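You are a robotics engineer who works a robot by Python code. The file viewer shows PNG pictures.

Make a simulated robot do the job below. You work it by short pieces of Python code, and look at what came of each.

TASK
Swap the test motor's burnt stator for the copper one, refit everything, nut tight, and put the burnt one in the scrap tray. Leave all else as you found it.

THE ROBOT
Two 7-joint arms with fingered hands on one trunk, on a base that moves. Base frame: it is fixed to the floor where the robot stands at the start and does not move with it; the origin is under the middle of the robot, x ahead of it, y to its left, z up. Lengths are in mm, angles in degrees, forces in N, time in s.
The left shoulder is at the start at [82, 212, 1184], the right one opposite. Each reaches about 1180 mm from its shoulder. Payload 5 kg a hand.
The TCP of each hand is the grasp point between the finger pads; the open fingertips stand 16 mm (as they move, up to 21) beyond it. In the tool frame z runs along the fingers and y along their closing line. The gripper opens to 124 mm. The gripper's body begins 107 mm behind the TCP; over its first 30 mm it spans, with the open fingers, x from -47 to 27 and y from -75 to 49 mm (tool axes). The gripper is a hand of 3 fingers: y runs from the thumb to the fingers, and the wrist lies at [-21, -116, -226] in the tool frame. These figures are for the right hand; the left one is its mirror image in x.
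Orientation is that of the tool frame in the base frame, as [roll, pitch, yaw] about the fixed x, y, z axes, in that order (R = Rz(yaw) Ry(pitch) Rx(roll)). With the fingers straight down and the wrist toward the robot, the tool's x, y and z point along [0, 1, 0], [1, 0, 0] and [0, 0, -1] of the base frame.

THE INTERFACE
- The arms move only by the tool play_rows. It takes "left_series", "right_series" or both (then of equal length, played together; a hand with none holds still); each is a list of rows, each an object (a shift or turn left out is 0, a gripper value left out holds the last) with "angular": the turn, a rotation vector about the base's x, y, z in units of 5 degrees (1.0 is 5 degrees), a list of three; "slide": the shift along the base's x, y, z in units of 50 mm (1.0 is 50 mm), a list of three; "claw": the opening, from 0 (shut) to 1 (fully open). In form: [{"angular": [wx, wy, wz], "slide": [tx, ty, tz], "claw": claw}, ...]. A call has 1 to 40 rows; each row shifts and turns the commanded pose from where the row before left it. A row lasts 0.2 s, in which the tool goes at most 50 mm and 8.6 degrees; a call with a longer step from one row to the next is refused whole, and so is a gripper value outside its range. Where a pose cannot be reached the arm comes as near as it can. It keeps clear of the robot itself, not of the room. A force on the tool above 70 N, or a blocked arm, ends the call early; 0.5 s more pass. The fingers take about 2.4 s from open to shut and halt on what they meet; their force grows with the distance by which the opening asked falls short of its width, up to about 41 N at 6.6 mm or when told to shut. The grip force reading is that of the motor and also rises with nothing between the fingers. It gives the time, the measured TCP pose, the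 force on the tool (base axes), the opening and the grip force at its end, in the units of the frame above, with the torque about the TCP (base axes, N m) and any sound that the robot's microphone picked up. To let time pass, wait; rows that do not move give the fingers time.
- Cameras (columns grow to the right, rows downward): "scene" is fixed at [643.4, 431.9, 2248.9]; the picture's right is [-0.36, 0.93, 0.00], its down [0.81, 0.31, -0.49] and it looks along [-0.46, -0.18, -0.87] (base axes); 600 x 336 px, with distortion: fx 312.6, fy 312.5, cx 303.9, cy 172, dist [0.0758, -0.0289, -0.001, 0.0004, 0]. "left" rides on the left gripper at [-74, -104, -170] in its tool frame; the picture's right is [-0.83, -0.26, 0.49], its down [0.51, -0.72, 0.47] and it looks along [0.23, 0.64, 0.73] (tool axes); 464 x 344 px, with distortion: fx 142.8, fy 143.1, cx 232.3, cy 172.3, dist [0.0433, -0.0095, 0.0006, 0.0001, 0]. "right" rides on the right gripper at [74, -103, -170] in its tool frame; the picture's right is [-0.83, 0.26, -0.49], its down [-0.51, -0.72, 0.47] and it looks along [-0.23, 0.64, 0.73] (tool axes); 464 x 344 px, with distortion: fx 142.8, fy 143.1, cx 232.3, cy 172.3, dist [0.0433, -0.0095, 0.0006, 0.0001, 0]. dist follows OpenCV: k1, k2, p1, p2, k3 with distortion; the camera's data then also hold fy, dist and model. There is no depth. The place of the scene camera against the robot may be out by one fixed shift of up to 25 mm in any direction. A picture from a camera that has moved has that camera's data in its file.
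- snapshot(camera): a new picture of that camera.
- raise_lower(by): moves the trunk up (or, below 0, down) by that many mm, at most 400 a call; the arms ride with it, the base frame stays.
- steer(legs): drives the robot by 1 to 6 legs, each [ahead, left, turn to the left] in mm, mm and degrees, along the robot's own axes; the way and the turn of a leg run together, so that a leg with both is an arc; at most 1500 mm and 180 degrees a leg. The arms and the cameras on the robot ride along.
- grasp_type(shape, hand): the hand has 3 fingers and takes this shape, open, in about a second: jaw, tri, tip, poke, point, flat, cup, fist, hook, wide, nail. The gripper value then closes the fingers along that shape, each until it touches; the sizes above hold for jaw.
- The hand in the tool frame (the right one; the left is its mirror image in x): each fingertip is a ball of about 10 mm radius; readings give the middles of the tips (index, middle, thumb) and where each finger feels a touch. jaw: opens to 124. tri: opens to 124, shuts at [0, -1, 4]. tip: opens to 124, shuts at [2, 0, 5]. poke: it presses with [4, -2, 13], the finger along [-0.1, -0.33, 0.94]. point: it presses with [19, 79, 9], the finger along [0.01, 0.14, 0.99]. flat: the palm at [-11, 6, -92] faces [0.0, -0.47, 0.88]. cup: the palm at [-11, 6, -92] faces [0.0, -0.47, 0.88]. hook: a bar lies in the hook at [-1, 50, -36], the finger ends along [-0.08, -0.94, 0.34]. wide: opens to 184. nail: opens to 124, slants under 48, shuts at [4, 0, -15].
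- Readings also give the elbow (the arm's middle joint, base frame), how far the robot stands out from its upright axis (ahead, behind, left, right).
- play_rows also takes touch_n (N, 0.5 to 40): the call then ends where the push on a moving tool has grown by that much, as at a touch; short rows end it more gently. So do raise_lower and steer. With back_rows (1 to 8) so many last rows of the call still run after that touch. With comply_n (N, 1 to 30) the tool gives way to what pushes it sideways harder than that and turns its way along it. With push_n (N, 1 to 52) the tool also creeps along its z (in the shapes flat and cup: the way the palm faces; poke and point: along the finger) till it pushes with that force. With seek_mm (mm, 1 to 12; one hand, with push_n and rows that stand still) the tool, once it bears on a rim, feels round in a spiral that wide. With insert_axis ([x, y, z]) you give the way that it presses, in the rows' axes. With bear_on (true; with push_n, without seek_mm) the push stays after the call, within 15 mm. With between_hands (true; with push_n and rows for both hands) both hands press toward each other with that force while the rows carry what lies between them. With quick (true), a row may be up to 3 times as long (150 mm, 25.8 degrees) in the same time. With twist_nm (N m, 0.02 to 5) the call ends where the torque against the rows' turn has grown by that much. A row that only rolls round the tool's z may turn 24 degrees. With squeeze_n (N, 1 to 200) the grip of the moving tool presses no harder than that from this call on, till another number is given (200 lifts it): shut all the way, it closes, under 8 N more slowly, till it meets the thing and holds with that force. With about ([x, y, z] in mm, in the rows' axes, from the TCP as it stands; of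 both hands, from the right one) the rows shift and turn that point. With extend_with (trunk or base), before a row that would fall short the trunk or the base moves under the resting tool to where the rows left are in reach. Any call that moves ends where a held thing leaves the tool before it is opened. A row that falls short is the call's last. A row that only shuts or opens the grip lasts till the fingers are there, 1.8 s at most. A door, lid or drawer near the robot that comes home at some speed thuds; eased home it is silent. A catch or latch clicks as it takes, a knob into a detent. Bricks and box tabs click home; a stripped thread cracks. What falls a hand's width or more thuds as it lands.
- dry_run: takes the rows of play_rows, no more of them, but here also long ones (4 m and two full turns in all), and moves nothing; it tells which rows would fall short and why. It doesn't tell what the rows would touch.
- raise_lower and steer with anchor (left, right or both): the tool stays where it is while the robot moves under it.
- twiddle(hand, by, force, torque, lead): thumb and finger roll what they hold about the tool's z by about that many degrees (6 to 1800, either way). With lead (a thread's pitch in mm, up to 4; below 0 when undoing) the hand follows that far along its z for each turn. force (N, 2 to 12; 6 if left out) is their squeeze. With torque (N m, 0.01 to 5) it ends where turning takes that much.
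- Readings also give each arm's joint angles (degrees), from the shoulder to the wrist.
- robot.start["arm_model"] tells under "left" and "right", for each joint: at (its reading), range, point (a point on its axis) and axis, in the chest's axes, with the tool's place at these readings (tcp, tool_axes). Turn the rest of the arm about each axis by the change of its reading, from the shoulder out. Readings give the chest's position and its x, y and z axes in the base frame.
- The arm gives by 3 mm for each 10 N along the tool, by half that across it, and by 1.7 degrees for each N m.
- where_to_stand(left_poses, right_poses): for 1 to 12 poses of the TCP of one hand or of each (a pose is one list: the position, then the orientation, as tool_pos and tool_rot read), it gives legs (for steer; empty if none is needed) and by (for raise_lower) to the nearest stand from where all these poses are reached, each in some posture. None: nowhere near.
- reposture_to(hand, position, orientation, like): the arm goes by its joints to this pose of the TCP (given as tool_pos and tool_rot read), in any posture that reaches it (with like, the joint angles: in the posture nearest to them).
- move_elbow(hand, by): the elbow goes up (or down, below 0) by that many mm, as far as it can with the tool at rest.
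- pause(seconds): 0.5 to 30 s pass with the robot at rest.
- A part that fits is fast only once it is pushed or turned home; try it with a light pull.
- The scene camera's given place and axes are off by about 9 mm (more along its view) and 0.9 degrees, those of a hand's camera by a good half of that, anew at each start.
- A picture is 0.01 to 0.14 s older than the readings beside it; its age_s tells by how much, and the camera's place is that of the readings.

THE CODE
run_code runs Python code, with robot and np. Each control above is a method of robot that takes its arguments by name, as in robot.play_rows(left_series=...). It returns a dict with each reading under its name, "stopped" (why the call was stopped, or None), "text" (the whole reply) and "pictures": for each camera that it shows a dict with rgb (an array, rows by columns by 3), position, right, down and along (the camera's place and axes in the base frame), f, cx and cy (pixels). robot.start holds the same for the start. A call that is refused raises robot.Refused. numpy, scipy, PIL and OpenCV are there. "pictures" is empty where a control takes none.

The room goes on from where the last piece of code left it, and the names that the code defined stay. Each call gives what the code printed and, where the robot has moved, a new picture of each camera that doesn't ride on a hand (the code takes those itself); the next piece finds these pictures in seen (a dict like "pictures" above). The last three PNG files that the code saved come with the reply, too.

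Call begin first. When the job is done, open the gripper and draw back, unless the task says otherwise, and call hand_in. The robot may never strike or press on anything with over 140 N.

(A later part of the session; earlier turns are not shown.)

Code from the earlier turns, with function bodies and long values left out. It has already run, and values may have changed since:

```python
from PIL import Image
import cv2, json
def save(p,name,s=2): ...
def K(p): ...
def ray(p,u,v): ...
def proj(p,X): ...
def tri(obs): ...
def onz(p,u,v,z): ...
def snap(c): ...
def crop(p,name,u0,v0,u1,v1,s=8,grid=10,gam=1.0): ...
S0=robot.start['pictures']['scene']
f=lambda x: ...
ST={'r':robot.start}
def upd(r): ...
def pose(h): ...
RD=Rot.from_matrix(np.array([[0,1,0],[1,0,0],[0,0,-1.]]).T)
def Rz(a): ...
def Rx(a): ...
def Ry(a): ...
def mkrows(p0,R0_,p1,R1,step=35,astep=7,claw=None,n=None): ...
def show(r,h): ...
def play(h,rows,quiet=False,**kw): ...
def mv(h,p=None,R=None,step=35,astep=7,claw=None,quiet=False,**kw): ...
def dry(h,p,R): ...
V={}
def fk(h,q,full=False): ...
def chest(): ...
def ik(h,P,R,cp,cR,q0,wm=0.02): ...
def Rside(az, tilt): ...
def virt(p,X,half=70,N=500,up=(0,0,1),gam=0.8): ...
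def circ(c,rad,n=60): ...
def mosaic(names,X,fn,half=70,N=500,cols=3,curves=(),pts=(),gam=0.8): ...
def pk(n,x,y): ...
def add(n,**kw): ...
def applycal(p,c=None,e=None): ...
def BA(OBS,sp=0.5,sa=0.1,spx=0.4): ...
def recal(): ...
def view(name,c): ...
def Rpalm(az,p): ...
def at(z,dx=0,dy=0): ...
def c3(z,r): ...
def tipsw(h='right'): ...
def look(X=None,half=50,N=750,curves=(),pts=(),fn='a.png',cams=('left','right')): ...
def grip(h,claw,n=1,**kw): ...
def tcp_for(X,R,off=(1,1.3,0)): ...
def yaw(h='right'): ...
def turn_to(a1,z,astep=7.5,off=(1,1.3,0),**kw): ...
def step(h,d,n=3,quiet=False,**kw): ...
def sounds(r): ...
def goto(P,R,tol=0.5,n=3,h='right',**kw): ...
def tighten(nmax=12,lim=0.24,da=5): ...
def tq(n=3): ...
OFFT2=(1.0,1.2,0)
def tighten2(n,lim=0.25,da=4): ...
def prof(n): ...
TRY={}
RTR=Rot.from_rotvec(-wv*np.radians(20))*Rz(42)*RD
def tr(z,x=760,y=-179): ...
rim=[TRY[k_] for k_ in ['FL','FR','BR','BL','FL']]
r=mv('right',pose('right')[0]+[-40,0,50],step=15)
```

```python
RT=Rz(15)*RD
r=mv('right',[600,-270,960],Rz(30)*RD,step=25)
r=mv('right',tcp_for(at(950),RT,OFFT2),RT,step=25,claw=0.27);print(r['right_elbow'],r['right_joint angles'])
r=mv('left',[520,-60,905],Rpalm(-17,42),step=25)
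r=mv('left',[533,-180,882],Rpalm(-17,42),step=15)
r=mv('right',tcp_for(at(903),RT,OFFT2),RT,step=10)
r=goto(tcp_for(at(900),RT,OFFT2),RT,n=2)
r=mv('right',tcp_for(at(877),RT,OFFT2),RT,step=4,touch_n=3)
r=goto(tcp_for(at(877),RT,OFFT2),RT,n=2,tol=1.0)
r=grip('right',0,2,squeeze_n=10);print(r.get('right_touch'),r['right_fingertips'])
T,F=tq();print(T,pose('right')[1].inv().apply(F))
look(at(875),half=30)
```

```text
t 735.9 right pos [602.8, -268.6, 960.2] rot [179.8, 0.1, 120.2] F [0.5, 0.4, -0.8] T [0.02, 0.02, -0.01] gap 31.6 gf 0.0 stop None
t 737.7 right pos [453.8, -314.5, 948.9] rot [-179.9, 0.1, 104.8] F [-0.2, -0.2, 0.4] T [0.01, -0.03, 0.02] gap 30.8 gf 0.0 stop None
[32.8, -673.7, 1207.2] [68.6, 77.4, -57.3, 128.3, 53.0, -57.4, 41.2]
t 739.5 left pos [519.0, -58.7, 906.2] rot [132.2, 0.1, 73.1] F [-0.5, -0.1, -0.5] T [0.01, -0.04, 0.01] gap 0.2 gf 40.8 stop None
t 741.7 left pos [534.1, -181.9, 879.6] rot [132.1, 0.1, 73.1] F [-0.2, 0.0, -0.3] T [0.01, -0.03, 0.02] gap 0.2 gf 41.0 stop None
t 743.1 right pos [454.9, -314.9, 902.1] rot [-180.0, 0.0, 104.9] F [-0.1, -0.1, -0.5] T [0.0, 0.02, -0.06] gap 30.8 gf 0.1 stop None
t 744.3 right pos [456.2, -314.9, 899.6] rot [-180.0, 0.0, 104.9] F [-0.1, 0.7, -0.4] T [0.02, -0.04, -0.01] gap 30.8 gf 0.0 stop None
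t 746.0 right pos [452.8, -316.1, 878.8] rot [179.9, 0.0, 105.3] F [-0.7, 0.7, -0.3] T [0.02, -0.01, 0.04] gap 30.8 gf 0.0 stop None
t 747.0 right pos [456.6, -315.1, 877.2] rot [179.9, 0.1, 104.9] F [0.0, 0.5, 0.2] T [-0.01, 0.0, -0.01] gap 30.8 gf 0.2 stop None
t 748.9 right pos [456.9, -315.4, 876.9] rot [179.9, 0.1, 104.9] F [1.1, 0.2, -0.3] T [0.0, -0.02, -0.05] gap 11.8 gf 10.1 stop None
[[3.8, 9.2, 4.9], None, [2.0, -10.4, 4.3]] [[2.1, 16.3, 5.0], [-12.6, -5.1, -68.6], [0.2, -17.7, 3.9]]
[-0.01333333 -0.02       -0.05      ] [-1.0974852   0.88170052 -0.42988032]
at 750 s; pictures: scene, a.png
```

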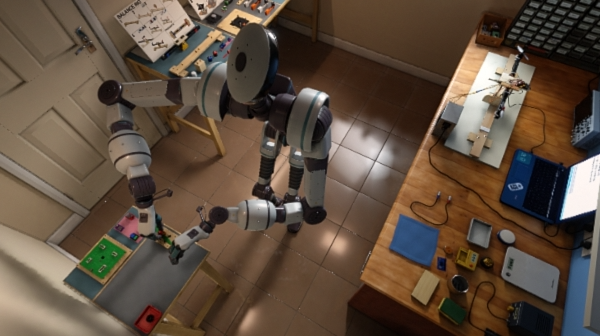

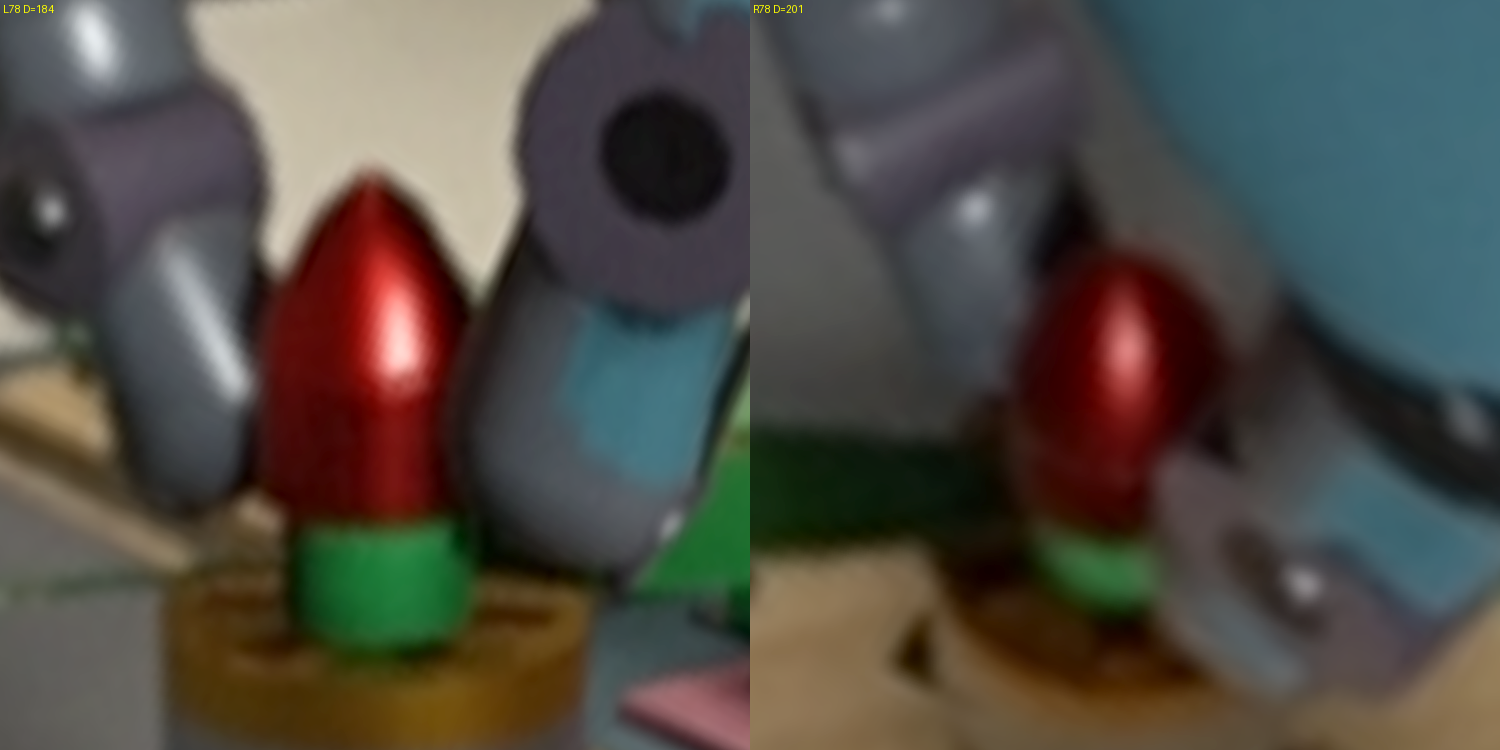

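```python
for it in range(3):
    t=ST['r']['right_touch'];cx=(t[0][0]+t[2][0])/2
    if abs(cx-1.0)<0.7:break
    r=grip('right',0.22,1,quiet=True)
    P,R=pose('right');r=step('right',R.apply([cx-1.0,0,0]),2,quiet=True)
    r=grip('right',0,2,squeeze_n=10);print(r.get('right_touch'),r['right_fingertips'])
T,F=tq();print(T,pose('right')[1].inv().apply(F))
```

```text
t 754.4 right pos [455.5, -312.7, 877.9] rot [179.9, 0.1, 104.9] F [0.0, -0.4, 0.2] T [0.02, -0.01, -0.01] gap 14.6 gf 10.0 stop None
[[0.4, 9.9, 4.4], None, [-1.6, -8.7, 2.5]] [[2.9, 15.5, 4.8], [-12.4, -5.2, -68.9], [-0.4, -16.8, 3.2]]
t 758.8 right pos [456.4, -313.8, 878.4] rot [179.9, 0.1, 104.9] F [0.6, -0.9, -0.5] T [-0.02, -0.02, -0.02] gap 11.7 gf 10.3 stop None
[[3.3, 9.1, 6.2], None, [0.4, -9.8, 4.3]] [[2.3, 16.0, 5.8], [-12.3, -4.1, -68.4], [-0.2, -18.2, 4.3]]
t 763.4 right pos [456.4, -313.8, 878.0] rot [179.9, 0.1, 104.9] F [0.6, -0.3, 0.5] T [0.03, 0.0, -0.01] gap 15.5 gf 9.9 stop None
[[2.6, 9.0, 4.9], None, [-0.2, -10.6, 2.7]] [[2.7, 15.9, 4.7], [-11.8, -3.8, -68.5], [-0.5, -17.6, 3.0]]
[-0.02666667 -0.01666667 -0.02333333] [-0.95205231  0.98746872  0.43671976]
at 764 s; pictures: scene
```

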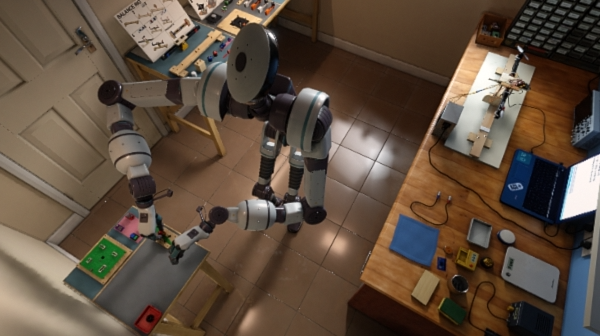

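```python
r=grip('right',0,1,squeeze_n=26);print(r.get('right_touch'))
F=np.array(r['right_contact_force'])
for i in range(10):
    P,R=pose('right');ab=R.apply([1.2,0,0]);Ft=R.inv().apply(F)
    sl=R.apply([np.clip(-0.08*Ft[0],-0.4,0.4),np.clip(0.07*Ft[1],-0.3,0.3),0])/50
    r=play('right',[{'angular':[0,0,-0.7],'slide':sl.tolist()}],about=ab.tolist(),quiet=True)
    F=np.array(r['right_contact_force']);Tz=r['right_torque'][2]-np.cross(ab/1000,F)[2];Ft=pose('right')[1].inv().apply(F)
    t=r.get('right_touch');print(round(yaw(),1),r['right_tool_pos'],'Tz',round(Tz,3),'Ft',Ft.round(1),t,r['right_fingertips'][0],r['right_fingertips'][2],r['right_grasp_force'],r['stopped'] or '',sounds(r))
    if Tz>0.23 or r['stopped'] or not(t and t[0] and t[2]) or abs(Ft[0])>8:break
r=grip('right',0.27,1);print(sounds(r),r['right_fingertips'])
look(at(875),half=30)
```

```text
t 765.3 right pos [455.4, -311.4, 877.2] rot [179.9, 0.0, 104.9] F [-1.1, 3.1, -0.6] T [0.05, -0.05, -0.09] gap 12.8 gf 26.2 stop None
[[3.7, 8.0, 5.0], None, [-2.1, -8.9, 3.7]]
11.5 [455.0, -311.1, 877.3] Tz -0.04 Ft [ 3.8 -0.  -0.3] [[4.7, 8.5, 5.8], None, [-1.9, -9.4, 2.6]] [6.7, 12.7, 4.9] [0.1, -15.9, 2.5] 25.9  
8.3 [454.9, -311.1, 877.0] Tz 0.05 Ft [ 4.5 -0.4  0.5] [[3.7, 7.5, 4.2], None, [-1.4, -7.7, 2.1]] [6.7, 12.7, 4.9] [0.3, -16.1, 2.9] 25.9  
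5.0 [454.6, -310.4, 877.9] Tz 0.119 Ft [ 6.6 -1.3 -0. ] [[3.0, 7.9, 5.2], None, [-0.5, -7.6, 1.7]] [6.7, 12.7, 4.9] [0.9, -15.2, 3.3] 26.1  
1.5 [454.6, -311.2, 877.5] Tz 0.162 Ft [7.9 0.8 0.4] [[2.8, 9.5, 4.5], None, [1.8, -7.6, 1.5]] [6.7, 12.7, 4.9] [2.1, -14.4, 2.7] 25.8  
-1.9 [454.5, -310.9, 877.2] Tz 0.17 Ft [ 9.6 -0.8  0.7] [[2.4, 9.2, 5.4], None, [0.8, -7.3, 2.2]] [7.4, 13.1, 5.7] [2.1, -14.4, 2.7] 26.2  
t 770.0 right pos [453.6, -311.6, 875.9] rot [179.9, -0.4, 88.1] F [-0.5, 0.6, 0.6] T [-0.02, 0.01, -0.02] gap 36.3 gf 0.1 stop None
 [[0.9, 25.2, 4.4], [-13.0, -4.1, -56.6], [0.0, -29.0, 4.5]]
at 770 s; pictures: scene, a.png
```

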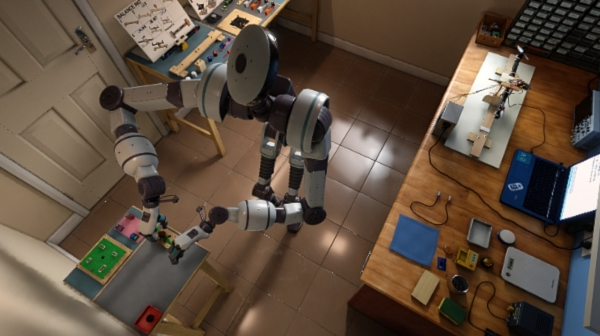

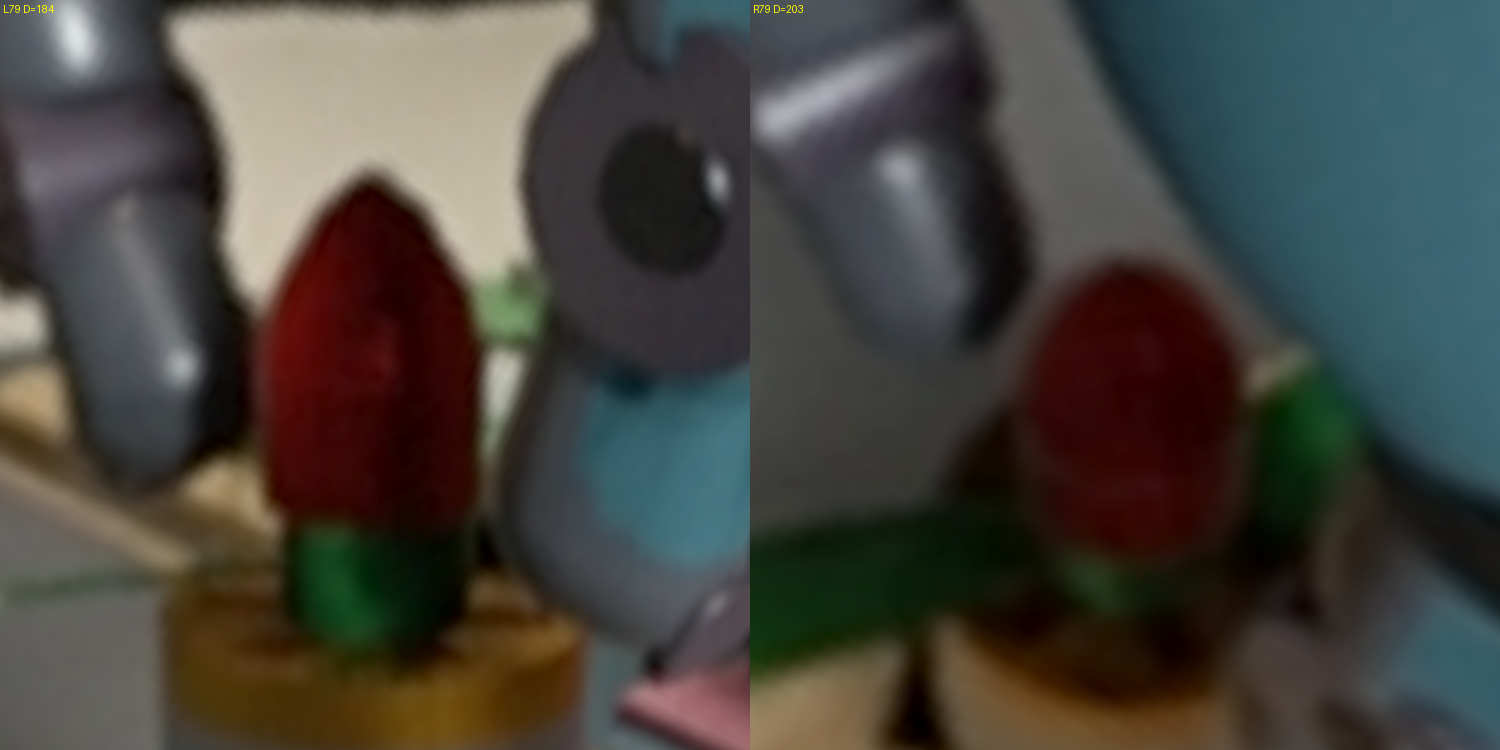

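```python
RT=Rz(22)*RD
r=mv('right',tcp_for(at(879),RT,(1.2,0,0)),RT,step=4,astep=4)
r=goto(tcp_for(at(876.5),RT,(1.2,0,0)),RT,n=2,tol=0.8)
r=grip('right',0,2,squeeze_n=8);print(r.get('right_touch'),r['right_fingertips'])
for it in range(3):
    t=ST['r']['right_touch'];cx=(t[0][0]+t[2][0])/2
    if abs(cx-1.2)<0.7:break
    r=grip('right',0.22,1,quiet=True)
    P,R=pose('right');r=step('right',R.apply([0.7*(cx-1.2),0,0]),2,quiet=True)
    r=grip('right',0,2,squeeze_n=8);print(r.get('right_touch'),r['right_fingertips'])
r=grip('right',0,1,squeeze_n=18);print(r.get('right_touch'))
F=np.array(r['right_contact_force'])
for i in range(12):
    P,R=pose('right');ab=R.apply([1.2,0.5,0]);Ft=R.inv().apply(F)
    sl=R.apply([np.clip(-0.08*Ft[0],-0.4,0.4),np.clip(0.07*Ft[1],-0.3,0.3),0])/50
    r=play('right',[{'angular':[0,0,-0.7],'slide':sl.tolist()}],about=ab.tolist(),quiet=True)
    F=np.array(r['right_contact_force']);Tz=r['right_torque'][2]-np.cross(ab/1000,F)[2];Ft=pose('right')[1].inv().apply(F)
    t=r.get('right_touch');print(round(yaw(),1),r['right_tool_pos'],'Tz',round(Tz,3),'Ft',Ft.round(1),t,r['right_fingertips'][0],r['right_fingertips'][2],r['right_grasp_force'],r['stopped'] or '',sounds(r))
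    if Tz>0.24 or r['stopped'] or not(t and t[0] and t[2]) or abs(Ft[0])>8:break
r=grip('right',0.27,1);print(sounds(r),r['right_fingertips'])
look(at(875),half=30)
```

```text
t 771.6 right pos [458.7, -319.4, 880.6] rot [-179.6, 0.1, 111.5] F [-0.8, -0.3, 0.1] T [0.01, -0.01, 0.0] gap 36.2 gf 0.1 stop None
t 772.6 right pos [456.7, -315.0, 876.0] rot [179.9, 0.1, 112.0] F [0.3, 0.0, 0.1] T [-0.03, -0.04, -0.02] gap 36.2 gf 0.0 stop None
t 774.7 right pos [456.9, -315.1, 876.3] rot [179.9, 0.1, 112.2] F [0.5, -0.1, 0.2] T [0.0, 0.0, 0.02] gap 15.4 gf 8.2 stop None
[[1.7, 7.3, 5.3], None, [1.8, -11.2, 3.1]] [[1.8, 16.5, 5.9], [-12.9, -4.5, -68.1], [-0.4, -19.4, 2.8]]
t 775.4 right pos [456.8, -315.3, 876.3] rot [179.9, 0.1, 112.2] F [0.6, -0.8, -0.3] T [-0.01, -0.05, 0.02] gap 14.1 gf 17.8 stop None
[[3.1, 9.0, 5.5], None, [2.1, -9.9, 2.3]]
18.6 [457.3, -315.5, 876.3] Tz -0.01 Ft [ 0.1  0.3 -0.6] [[3.1, 7.3, 5.2], None, [2.4, -11.6, 2.5]] [3.4, 15.1, 5.0] [-1.2, -18.9, 3.0] 8.1  
14.9 [456.9, -315.6, 876.2] Tz 0.03 Ft [-0.5 -0.4 -0.9] [[3.8, 8.5, 5.4], None, [0.6, -11.6, 3.1]] [3.4, 15.1, 5.0] [-1.2, -18.9, 3.0] 8.2  
11.5 [456.9, -315.4, 875.6] Tz 0.061 Ft [-1.8  0.1 -0.6] [[3.8, 8.2, 5.0], None, [1.4, -10.4, 3.5]] [3.4, 15.1, 5.0] [-1.5, -18.4, 2.9] 8.0  
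8.3 [456.9, -315.5, 875.5] Tz 0.031 Ft [-2.4 -0.3 -0.5] [[4.3, 7.7, 5.2], None, [0.1, -11.0, 3.3]] [3.4, 15.1, 5.0] [-1.5, -18.4, 2.9] 15.2  
4.5 [456.7, -315.5, 875.5] Tz 0.03 Ft [-2.7 -0.5 -0. ] [[2.9, 7.8, 5.5], None, [-0.1, -10.9, 2.9]] [3.0, 14.8, 5.3] [-1.5, -18.4, 2.9] 18.0  
1.1 [457.3, -315.8, 874.5] Tz 0.082 Ft [-2.   1.2  0.8] [[3.0, 8.3, 4.3], None, [-1.2, -10.1, 3.4]] [3.0, 14.8, 5.3] [-1.4, -18.5, 3.2] 17.8  
-2.3 [458.0, -314.7, 876.3] Tz 0.062 Ft [-2.4  0.8 -0.5] [[3.2, 8.0, 5.1], None, [-1.0, -10.4, 3.1]] [3.0, 14.8, 5.3] [-2.4, -17.8, 2.9] 18.3  
-5.7 [458.0, -314.5, 876.4] Tz 0.092 Ft [-1.4  1.   0.3] [[2.4, 8.2, 5.0], None, [0.2, -10.7, 2.4]] [3.0, 14.8, 5.3] [-0.8, -18.5, 2.5] 17.8  
-9.3 [456.3, -314.3, 875.7] Tz 0.13 Ft [-1.  -0.2 -0.1] [[2.0, 6.9, 4.5], None, [-0.4, -10.7, 3.1]] [3.0, 14.8, 5.3] [-1.4, -17.6, 3.3] 17.6  
-12.8 [456.2, -314.0, 875.6] Tz 0.142 Ft [-1.5  1.4 -0.3] [[2.1, 8.4, 5.3], None, [-0.1, -10.3, 3.5]] [3.0, 14.8, 5.3] [-1.4, -17.6, 3.3] 17.8  
-16.1 [456.4, -313.8, 875.6] Tz 0.159 Ft [-2.8 -1.6 -0.3] [[-0.1, 7.7, 5.7], None, [2.0, -10.2, 2.8]] [3.0, 14.8, 5.3] [-0.6, -18.2, 3.5] 17.7  
-19.8 [457.5, -310.2, 875.4] Tz 0.061 Ft [ 1.1  1.3 -0.2] [[0.8, 8.3, 5.1], None, [3.7, -7.6, 1.8]] [3.0, 14.8, 5.3] [5.9, -14.9, 2.2] 17.4  
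t 784.7 right pos [456.0, -312.6, 876.8] rot [-179.7, -0.1, 69.9] F [0.2, 0.0, 0.3] T [0.01, 0.0, -0.03] gap 36.4 gf 0.0 stop None
 [[1.8, 26.4, 5.1], [-12.0, -4.5, -58.1], [1.4, -28.4, 3.6]]
at 785 s; pictures: scene, a.png
```

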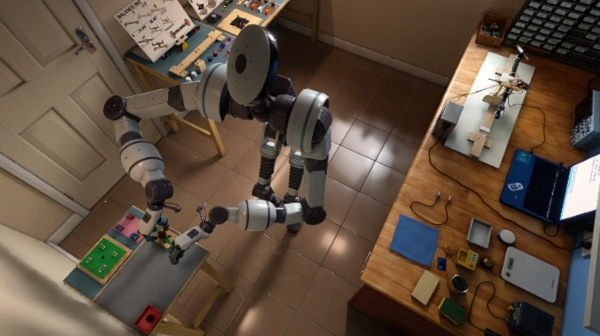

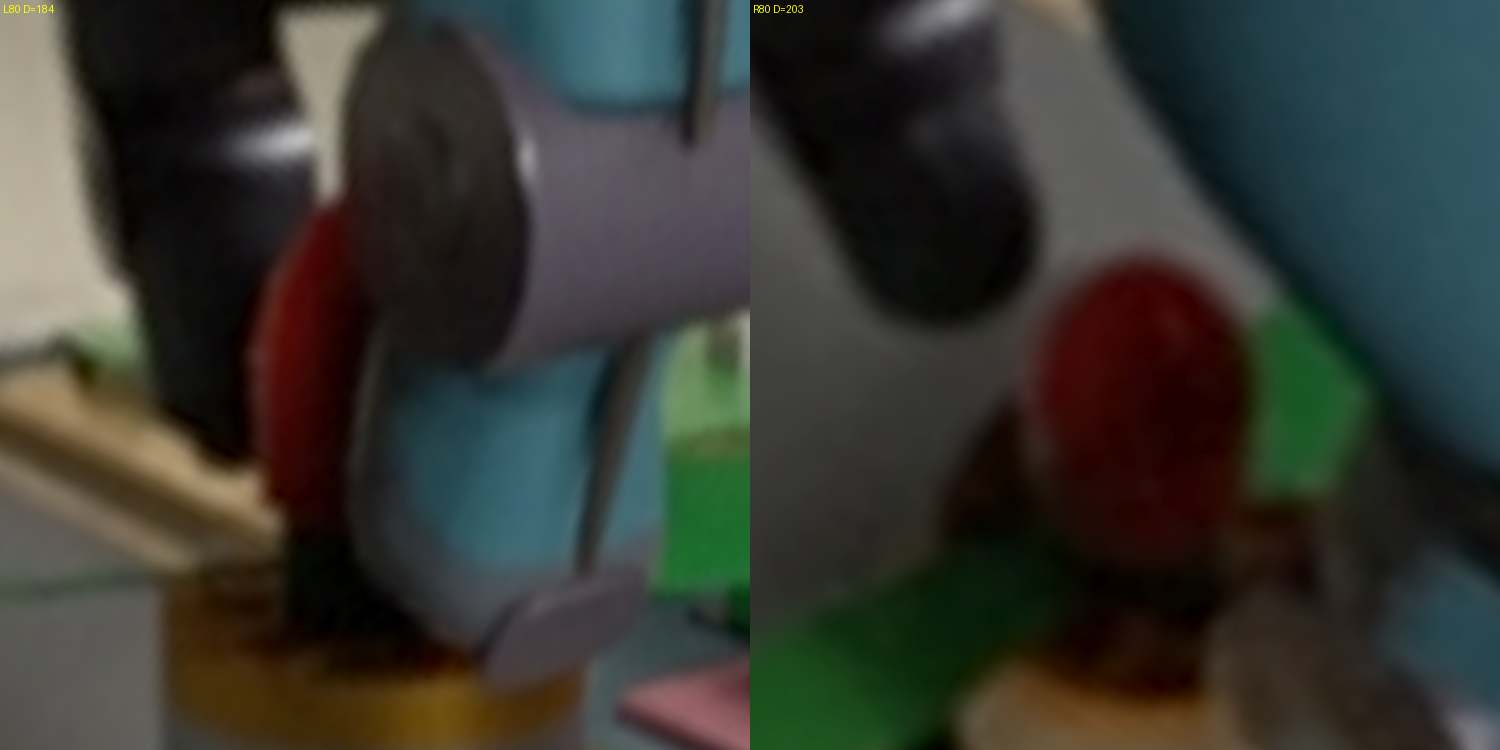

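```python
r=mv('right',pose('right')[0]+[0,0,40],step=8,touch_n=5)
r=mv('right',at(940),Rz(20)*RD,step=10)
def avgview(name,n=8):
    p=view(name,'left');a=[p['rgb'].astype(float)]+[snap('left')['rgb'].astype(float) for i in range(n-1)]
    print('noise',np.std(a,0).mean());p['rgb']=np.round(np.mean(a,0)).astype(np.uint8);return p
avgview('Lw')
def marks(names,fn):
    out=[]
    for n in names:
        v=virt(V[n],at(875),16,400,gam=1.0);g=v['im'][...,0].astype(np.float32)
        hp=(cv2.GaussianBlur(g,(0,0),3)-cv2.GaussianBlur(g,(0,0),12))/(cv2.GaussianBlur(g,(0,0),12)+10)
        h=np.clip(128+hp*900,0,255).astype(np.uint8)
        out.append(np.vstack([v['im'],np.dstack([h]*3)]))
    Image.fromarray(np.hstack(out)).save(fn)
marks(['Lr','Ls','Lt','Lw'],'a.png')
```

```text
t 786.7 right pos [456.7, -312.6, 917.3] rot [-179.8, -0.1, 69.9] F [0.1, -0.8, -0.1] T [0.01, 0.01, -0.01] gap 36.4 gf 0.0 stop None
t 788.3 right pos [455.2, -312.8, 938.5] rot [179.5, 0.1, 110.1] F [-1.0, 0.7, -0.3] T [0.0, 0.0, 0.02] gap 36.4 gf 0.1 stop None
noise 5.579233329498604
at 788 s; pictures: scene, a.png
```

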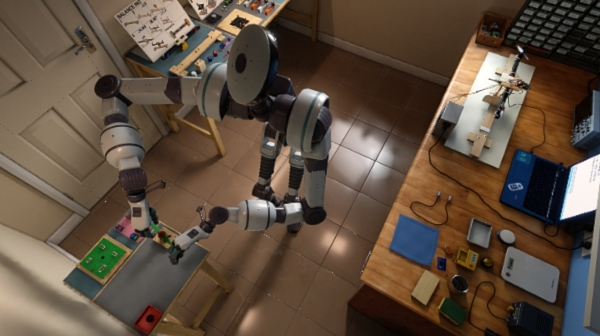

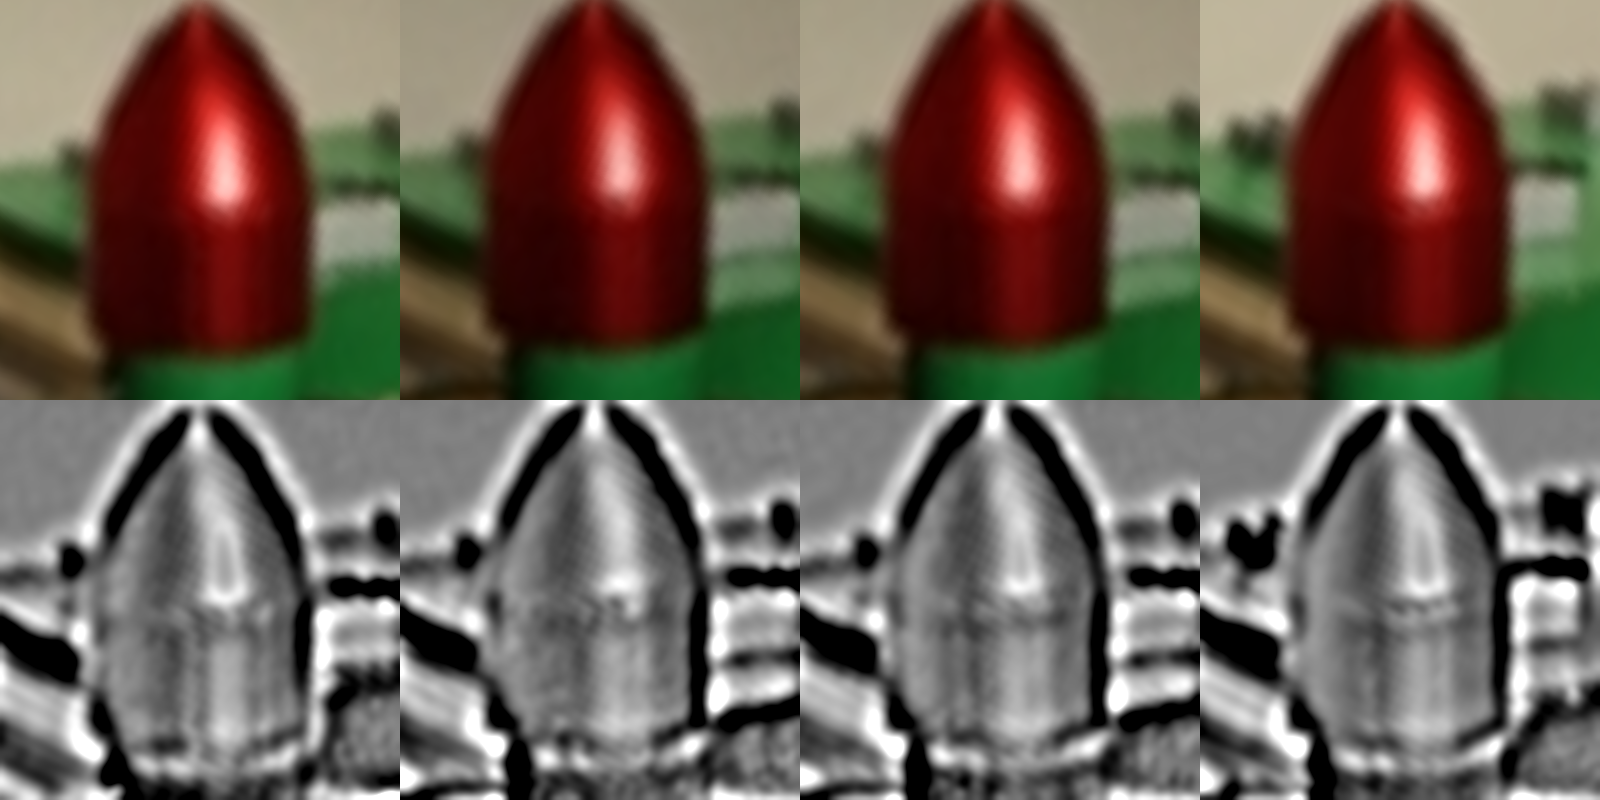

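```python
def edges(n):
    v=virt(V[n],at(860),40,800,gam=1.0);im=v['im'].astype(float)   # 10 px per mm
    G=im[...,1]
    # nut silhouette against the wall: width of the ogive at each row (green channel, wall bright)
    ws=[];ys=np.arange(90,190)
    for y in ys:
        row=G[y,280:520];bg=np.r_[row[:15],row[-15:]].mean()
        L=row[:120];Rr=row[120:][::-1];w=0
        for s in (L,Rr):
            b=s[:15].mean();i=np.argmax(s<0.55*b)
            if i==0:w=np.nan;break
            w+=120-(i-1+(s[i-1]-0.55*b)/(s[i-1]-s[i]))
        ws.append(w)
    ws=np.array(ws);ok=np.isfinite(ws)&(ws>50)&(ws<125)
    c=np.polyfit(ws[ok],ys[ok],2);ytop=np.polyval(c,90)
    # bell's lower edge (steel to black) and ring/steel line, middle columns
    col=im[:,370:430].mean(1);lum=col.mean(1)
    s=lum[680:780];hi=s[:20].mean();lo=s[-30:].min();m=(hi+lo)/2;i=np.argmax(s<m);yb=680+i-1+(s[i-1]-m)/(s[i-1]-s[i])
    s=(col[:,2]/col[:,0])[480:580];a=s[:15].mean();b=s[-15:].mean();m=(a+b)/2;i=np.argmax(s>m);yr=480+i-1+(s[i-1]-m)/(s[i-1]-s[i])
    s=(col[:,1]/(col[:,0]+col[:,1]))[320:420];a=s[:15].mean();b=s[-15:].mean();m=(a+b)/2;i=np.argmax(s>m);yh=320+i-1+(s[i-1]-m)/(s[i-1]-s[i])
    print(n,'cam',V[n]['position'].round(),'top %.1f hub %.1f ring %.1f low %.1f | low-top %.2f ring-top %.2f low-hub %.2f'%(ytop,yh,yr,yb,(yb-ytop)/10,(yr-ytop)/10,(yb-yh)/10))
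for n in ['L7','L8','L11','Lu','Lp','Lr','L69','Ls','Lt','Lw']:
    try:edges(n)
    except Exception as e:print(n,e)
```

```text
L7 cam [ 336. -209.  916.] top 111.9 hub 377.7 ring 565.8 low 765.2 | low-top 65.33 ring-top 45.39 low-hub 38.74
L8 cam [ 335. -209.  916.] top 120.8 hub 385.1 ring 478.0 low 770.8 | low-top 65.00 ring-top 35.72 low-hub 38.57
L11 cam [ 335. -209.  916.] top 122.1 hub 385.7 ring 478.5 low 772.0 | low-top 65.00 ring-top 35.64 low-hub 38.63
Lu cam [ 336. -210.  915.] top 116.9 hub 383.3 ring 457.2 low 770.5 | low-top 65.35 ring-top 34.03 low-hub 38.72
Lp cam [ 320. -198.  913.] top 115.2 hub 377.7 ring 480.2 low 768.4 | low-top 65.33 ring-top 36.51 low-hub 39.07
Lr cam [ 320. -198.  913.] top 122.0 hub 378.8 ring 563.6 low 767.5 | low-top 64.55 ring-top 44.16 low-hub 38.86
L69 cam [ 319. -198.  914.] top 114.0 hub 372.3 ring 559.8 low 763.0 | low-top 64.90 ring-top 44.58 low-hub 39.07
Ls cam [ 319. -198.  914.] top 113.7 hub 373.2 ring 559.8 low 762.8 | low-top 64.91 ring-top 44.61 low-hub 38.95
Lt cam [ 319. -198.  914.] top 112.9 hub 372.7 ring 559.2 low 762.1 | low-top 64.93 ring-top 44.64 low-hub 38.95
Lw cam [ 322. -194.  916.] top 117.7 hub 375.1 ring 560.4 low 761.4 | low-top 64.37 ring-top 44.27 low-hub 38.63
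at 788 s; pictures: none, as the robot has not moved
```

```python
r=mv('right',[470,-400,1010],Rz(45)*RD,step=25)
tp,tR=V['L7']['tp'],V['L7']['tR']
r=mv('left',tp,tR,step=8,touch_n=4)
r=goto(tp,tR,h='left',n=3)
view('Lx','left');avgview('Ly',6)
for n in ['L7','Lu','Lx','Ly']:edges(n)
mosaic(['L7','Ly'],at(855),'a.png',half=48,N=750)
```

```text
t 789.9 right pos [471.6, -400.7, 1010.0] rot [-179.9, -0.2, 134.8] F [-0.7, -0.9, 0.3] T [0.02, 0.01, -0.02] gap 36.3 gf 0.1 stop None
t 791.0 left pos [545.9, -177.6, 880.3] rot [132.0, 0.2, 78.7] F [0.1, 0.0, -0.3] T [-0.04, -0.02, 0.0] gap 0.2 gf 40.9 stop None
t 792.8 left pos [547.2, -176.3, 880.5] rot [132.1, 0.1, 78.1] F [-0.3, 0.8, -0.2] T [-0.01, 0.02, -0.02] gap 0.2 gf 41.7 stop None
noise 4.741493656345982
L7 cam [ 336. -209.  916.] top 111.9 hub 377.7 ring 565.8 low 765.2 | low-top 65.33 ring-top 45.39 low-hub 38.74
Lu cam [ 336. -210.  915.] top 116.9 hub 383.3 ring 457.2 low 770.5 | low-top 65.35 ring-top 34.03 low-hub 38.72
Lx cam [ 336. -210.  914.] top 117.1 hub 380.1 ring 566.5 low 763.6 | low-top 64.65 ring-top 44.94 low-hub 38.36
Ly cam [ 336. -210.  914.] top 117.2 hub 380.1 ring 566.4 low 763.6 | low-top 64.64 ring-top 44.93 low-hub 38.35
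at 793 s; pictures: scene, a.png
```

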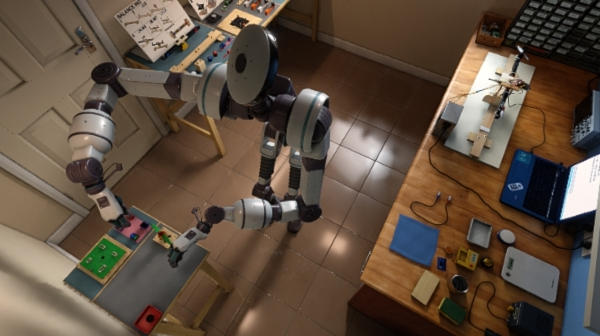

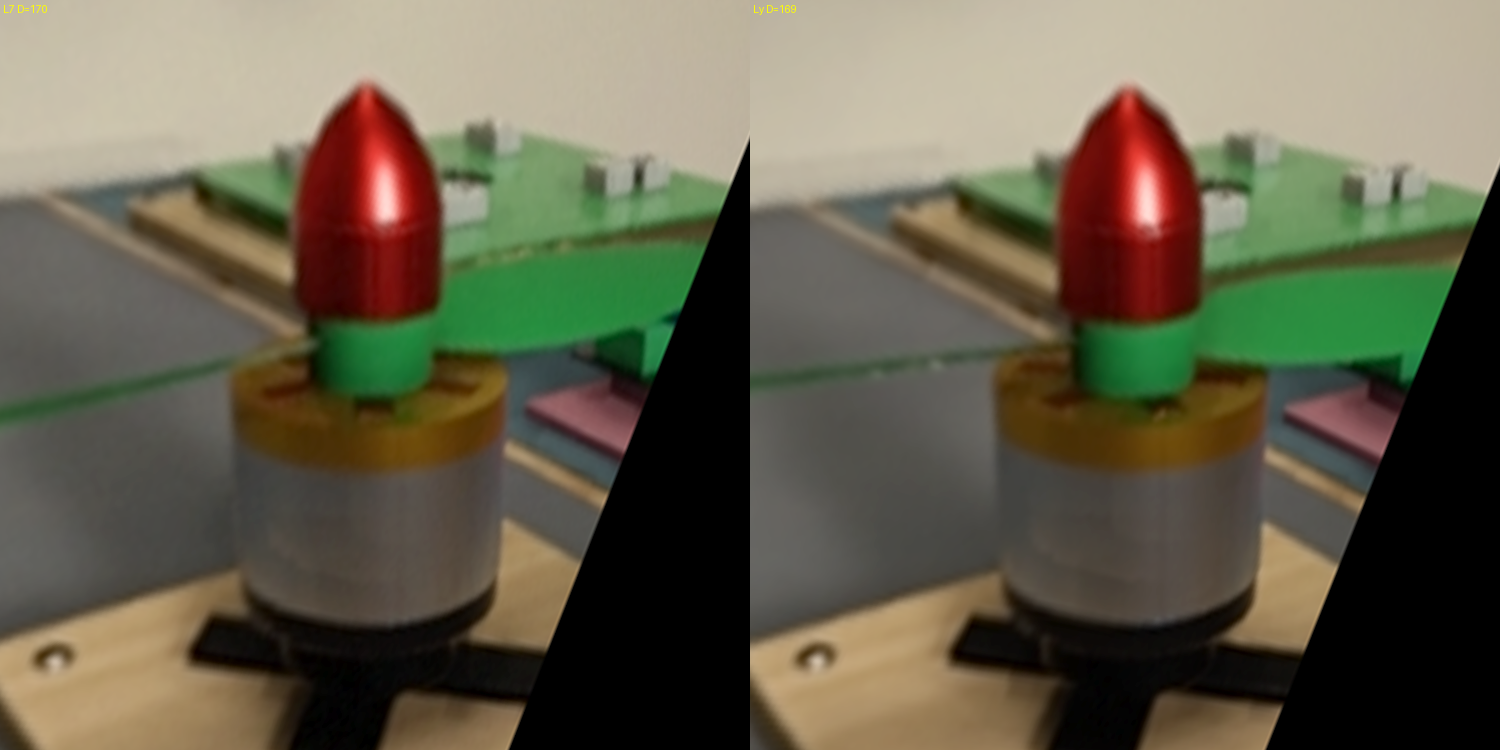

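```python
r=mv('left',pose('left')[0]+[0,35,40],step=20)
r=mv('left',[430,40,1010],step=25)
r=grip('left',1.0,1)
r=mv('right',[436,-470,1040],Rz(15)*RD,step=25)
r=upd(robot.grasp_type(shape='jaw',hand='right'))
r=grip('right',1.0,1)
r=mv('right',[400,-496,1040],RD,step=25)
view('Rz','right');view('Lz','left');S1=snap('scene')
mosaic(['R0','Rz'],[570,-370,810],'a.png',half=270,N=850)
a=np.hstack([S0['rgb'][190:336,50:230],S1['rgb'][190:336,50:230]]);Image.fromarray(a).resize((a.shape[1]*5,a.shape[0]*5),Image.BICUBIC).save('b.png')
```

```text
t 793.8 left pos [545.9, -141.4, 922.0] rot [132.1, 0.2, 78.0] F [-0.2, 0.1, 0.6] T [-0.04, 0.01, -0.03] gap 0.2 gf 41.1 stop None
t 796.3 left pos [430.7, 39.9, 1007.7] rot [131.9, 0.3, 78.0] F [0.1, 0.5, 0.8] T [-0.01, 0.01, -0.01] gap 0.2 gf 41.0 stop None
t 797.6 left pos [431.7, 39.2, 1008.5] rot [132.1, 0.2, 78.1] F [0.0, 0.4, 0.6] T [0.03, -0.02, 0.01] gap 123.6 gf 0.1 stop None
t 799.1 right pos [434.5, -471.2, 1040.6] rot [180.0, -0.1, 105.3] F [1.2, -0.2, 1.3] T [-0.01, -0.03, 0.01] gap 36.3 gf 0.1 stop None
t 800.8 right pos [434.9, -471.2, 1040.5] rot [-179.9, 0.0, 105.4] F [0.7, 0.3, -0.6] T [-0.01, 0.02, -0.01] gap 115.1 gf 0.0 stop None
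t 802.2 right pos [399.6, -495.7, 1041.4] rot [179.9, 0.2, 89.8] F [-0.4, -1.0, -0.4] T [0.07, 0.01, 0.02] gap 115.1 gf 0.0 stop None
at 804 s; pictures: scene, a.png, b.png
```

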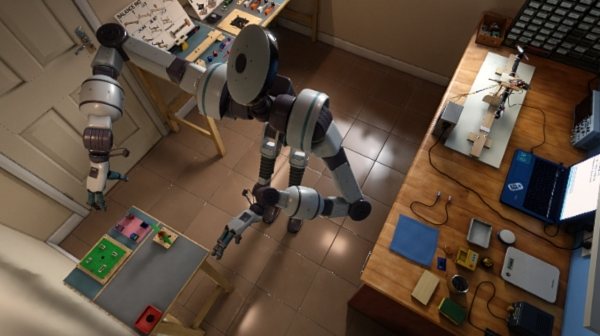

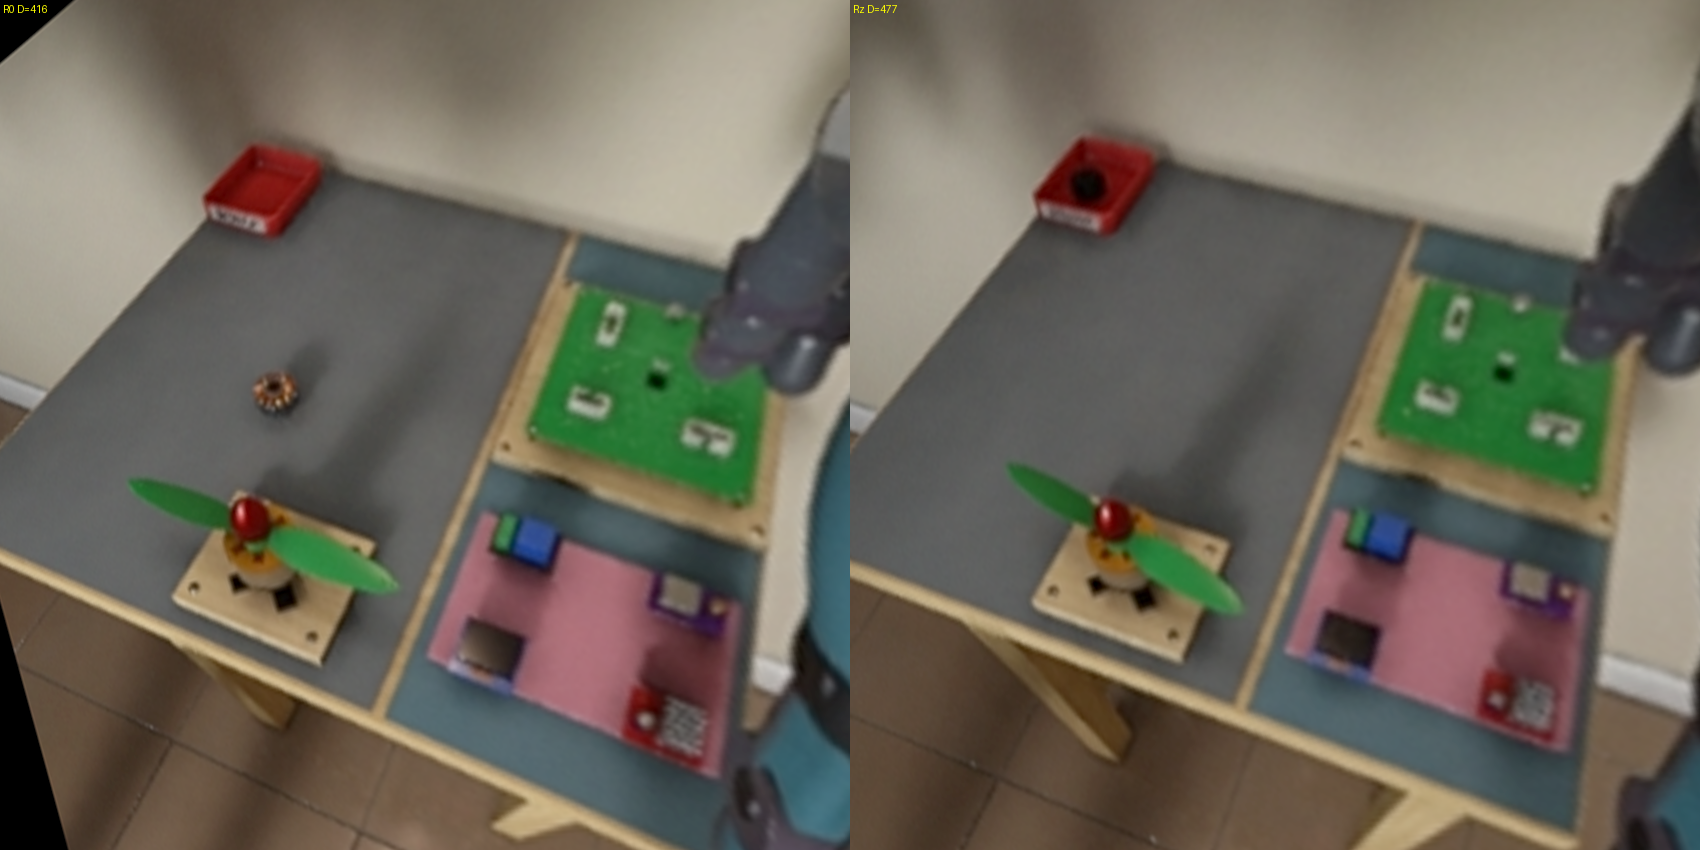

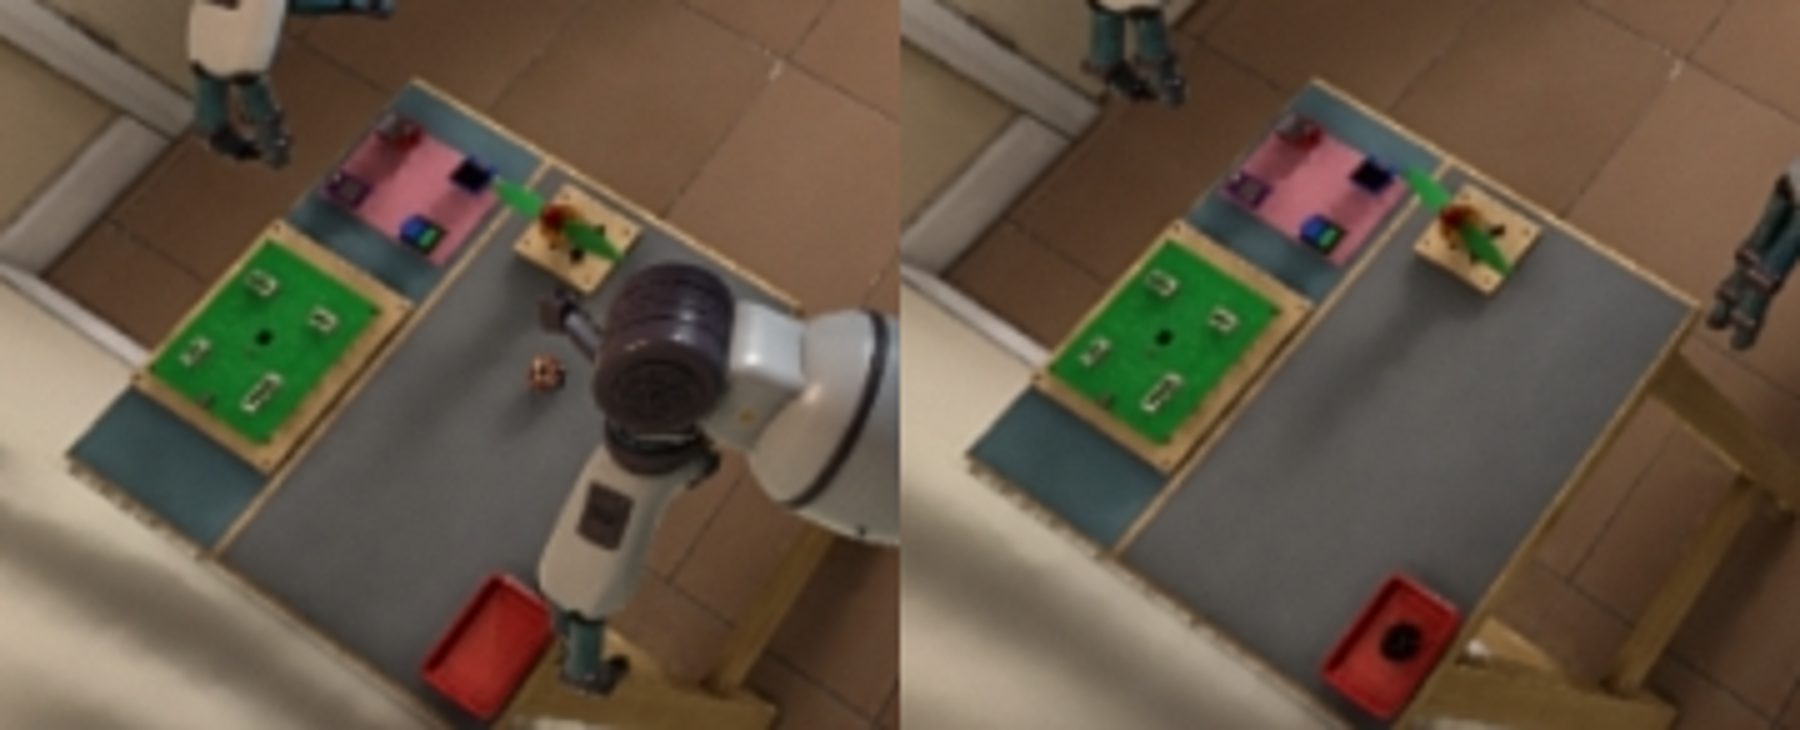

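Request:
hand_in()

```text
Handed in.
```

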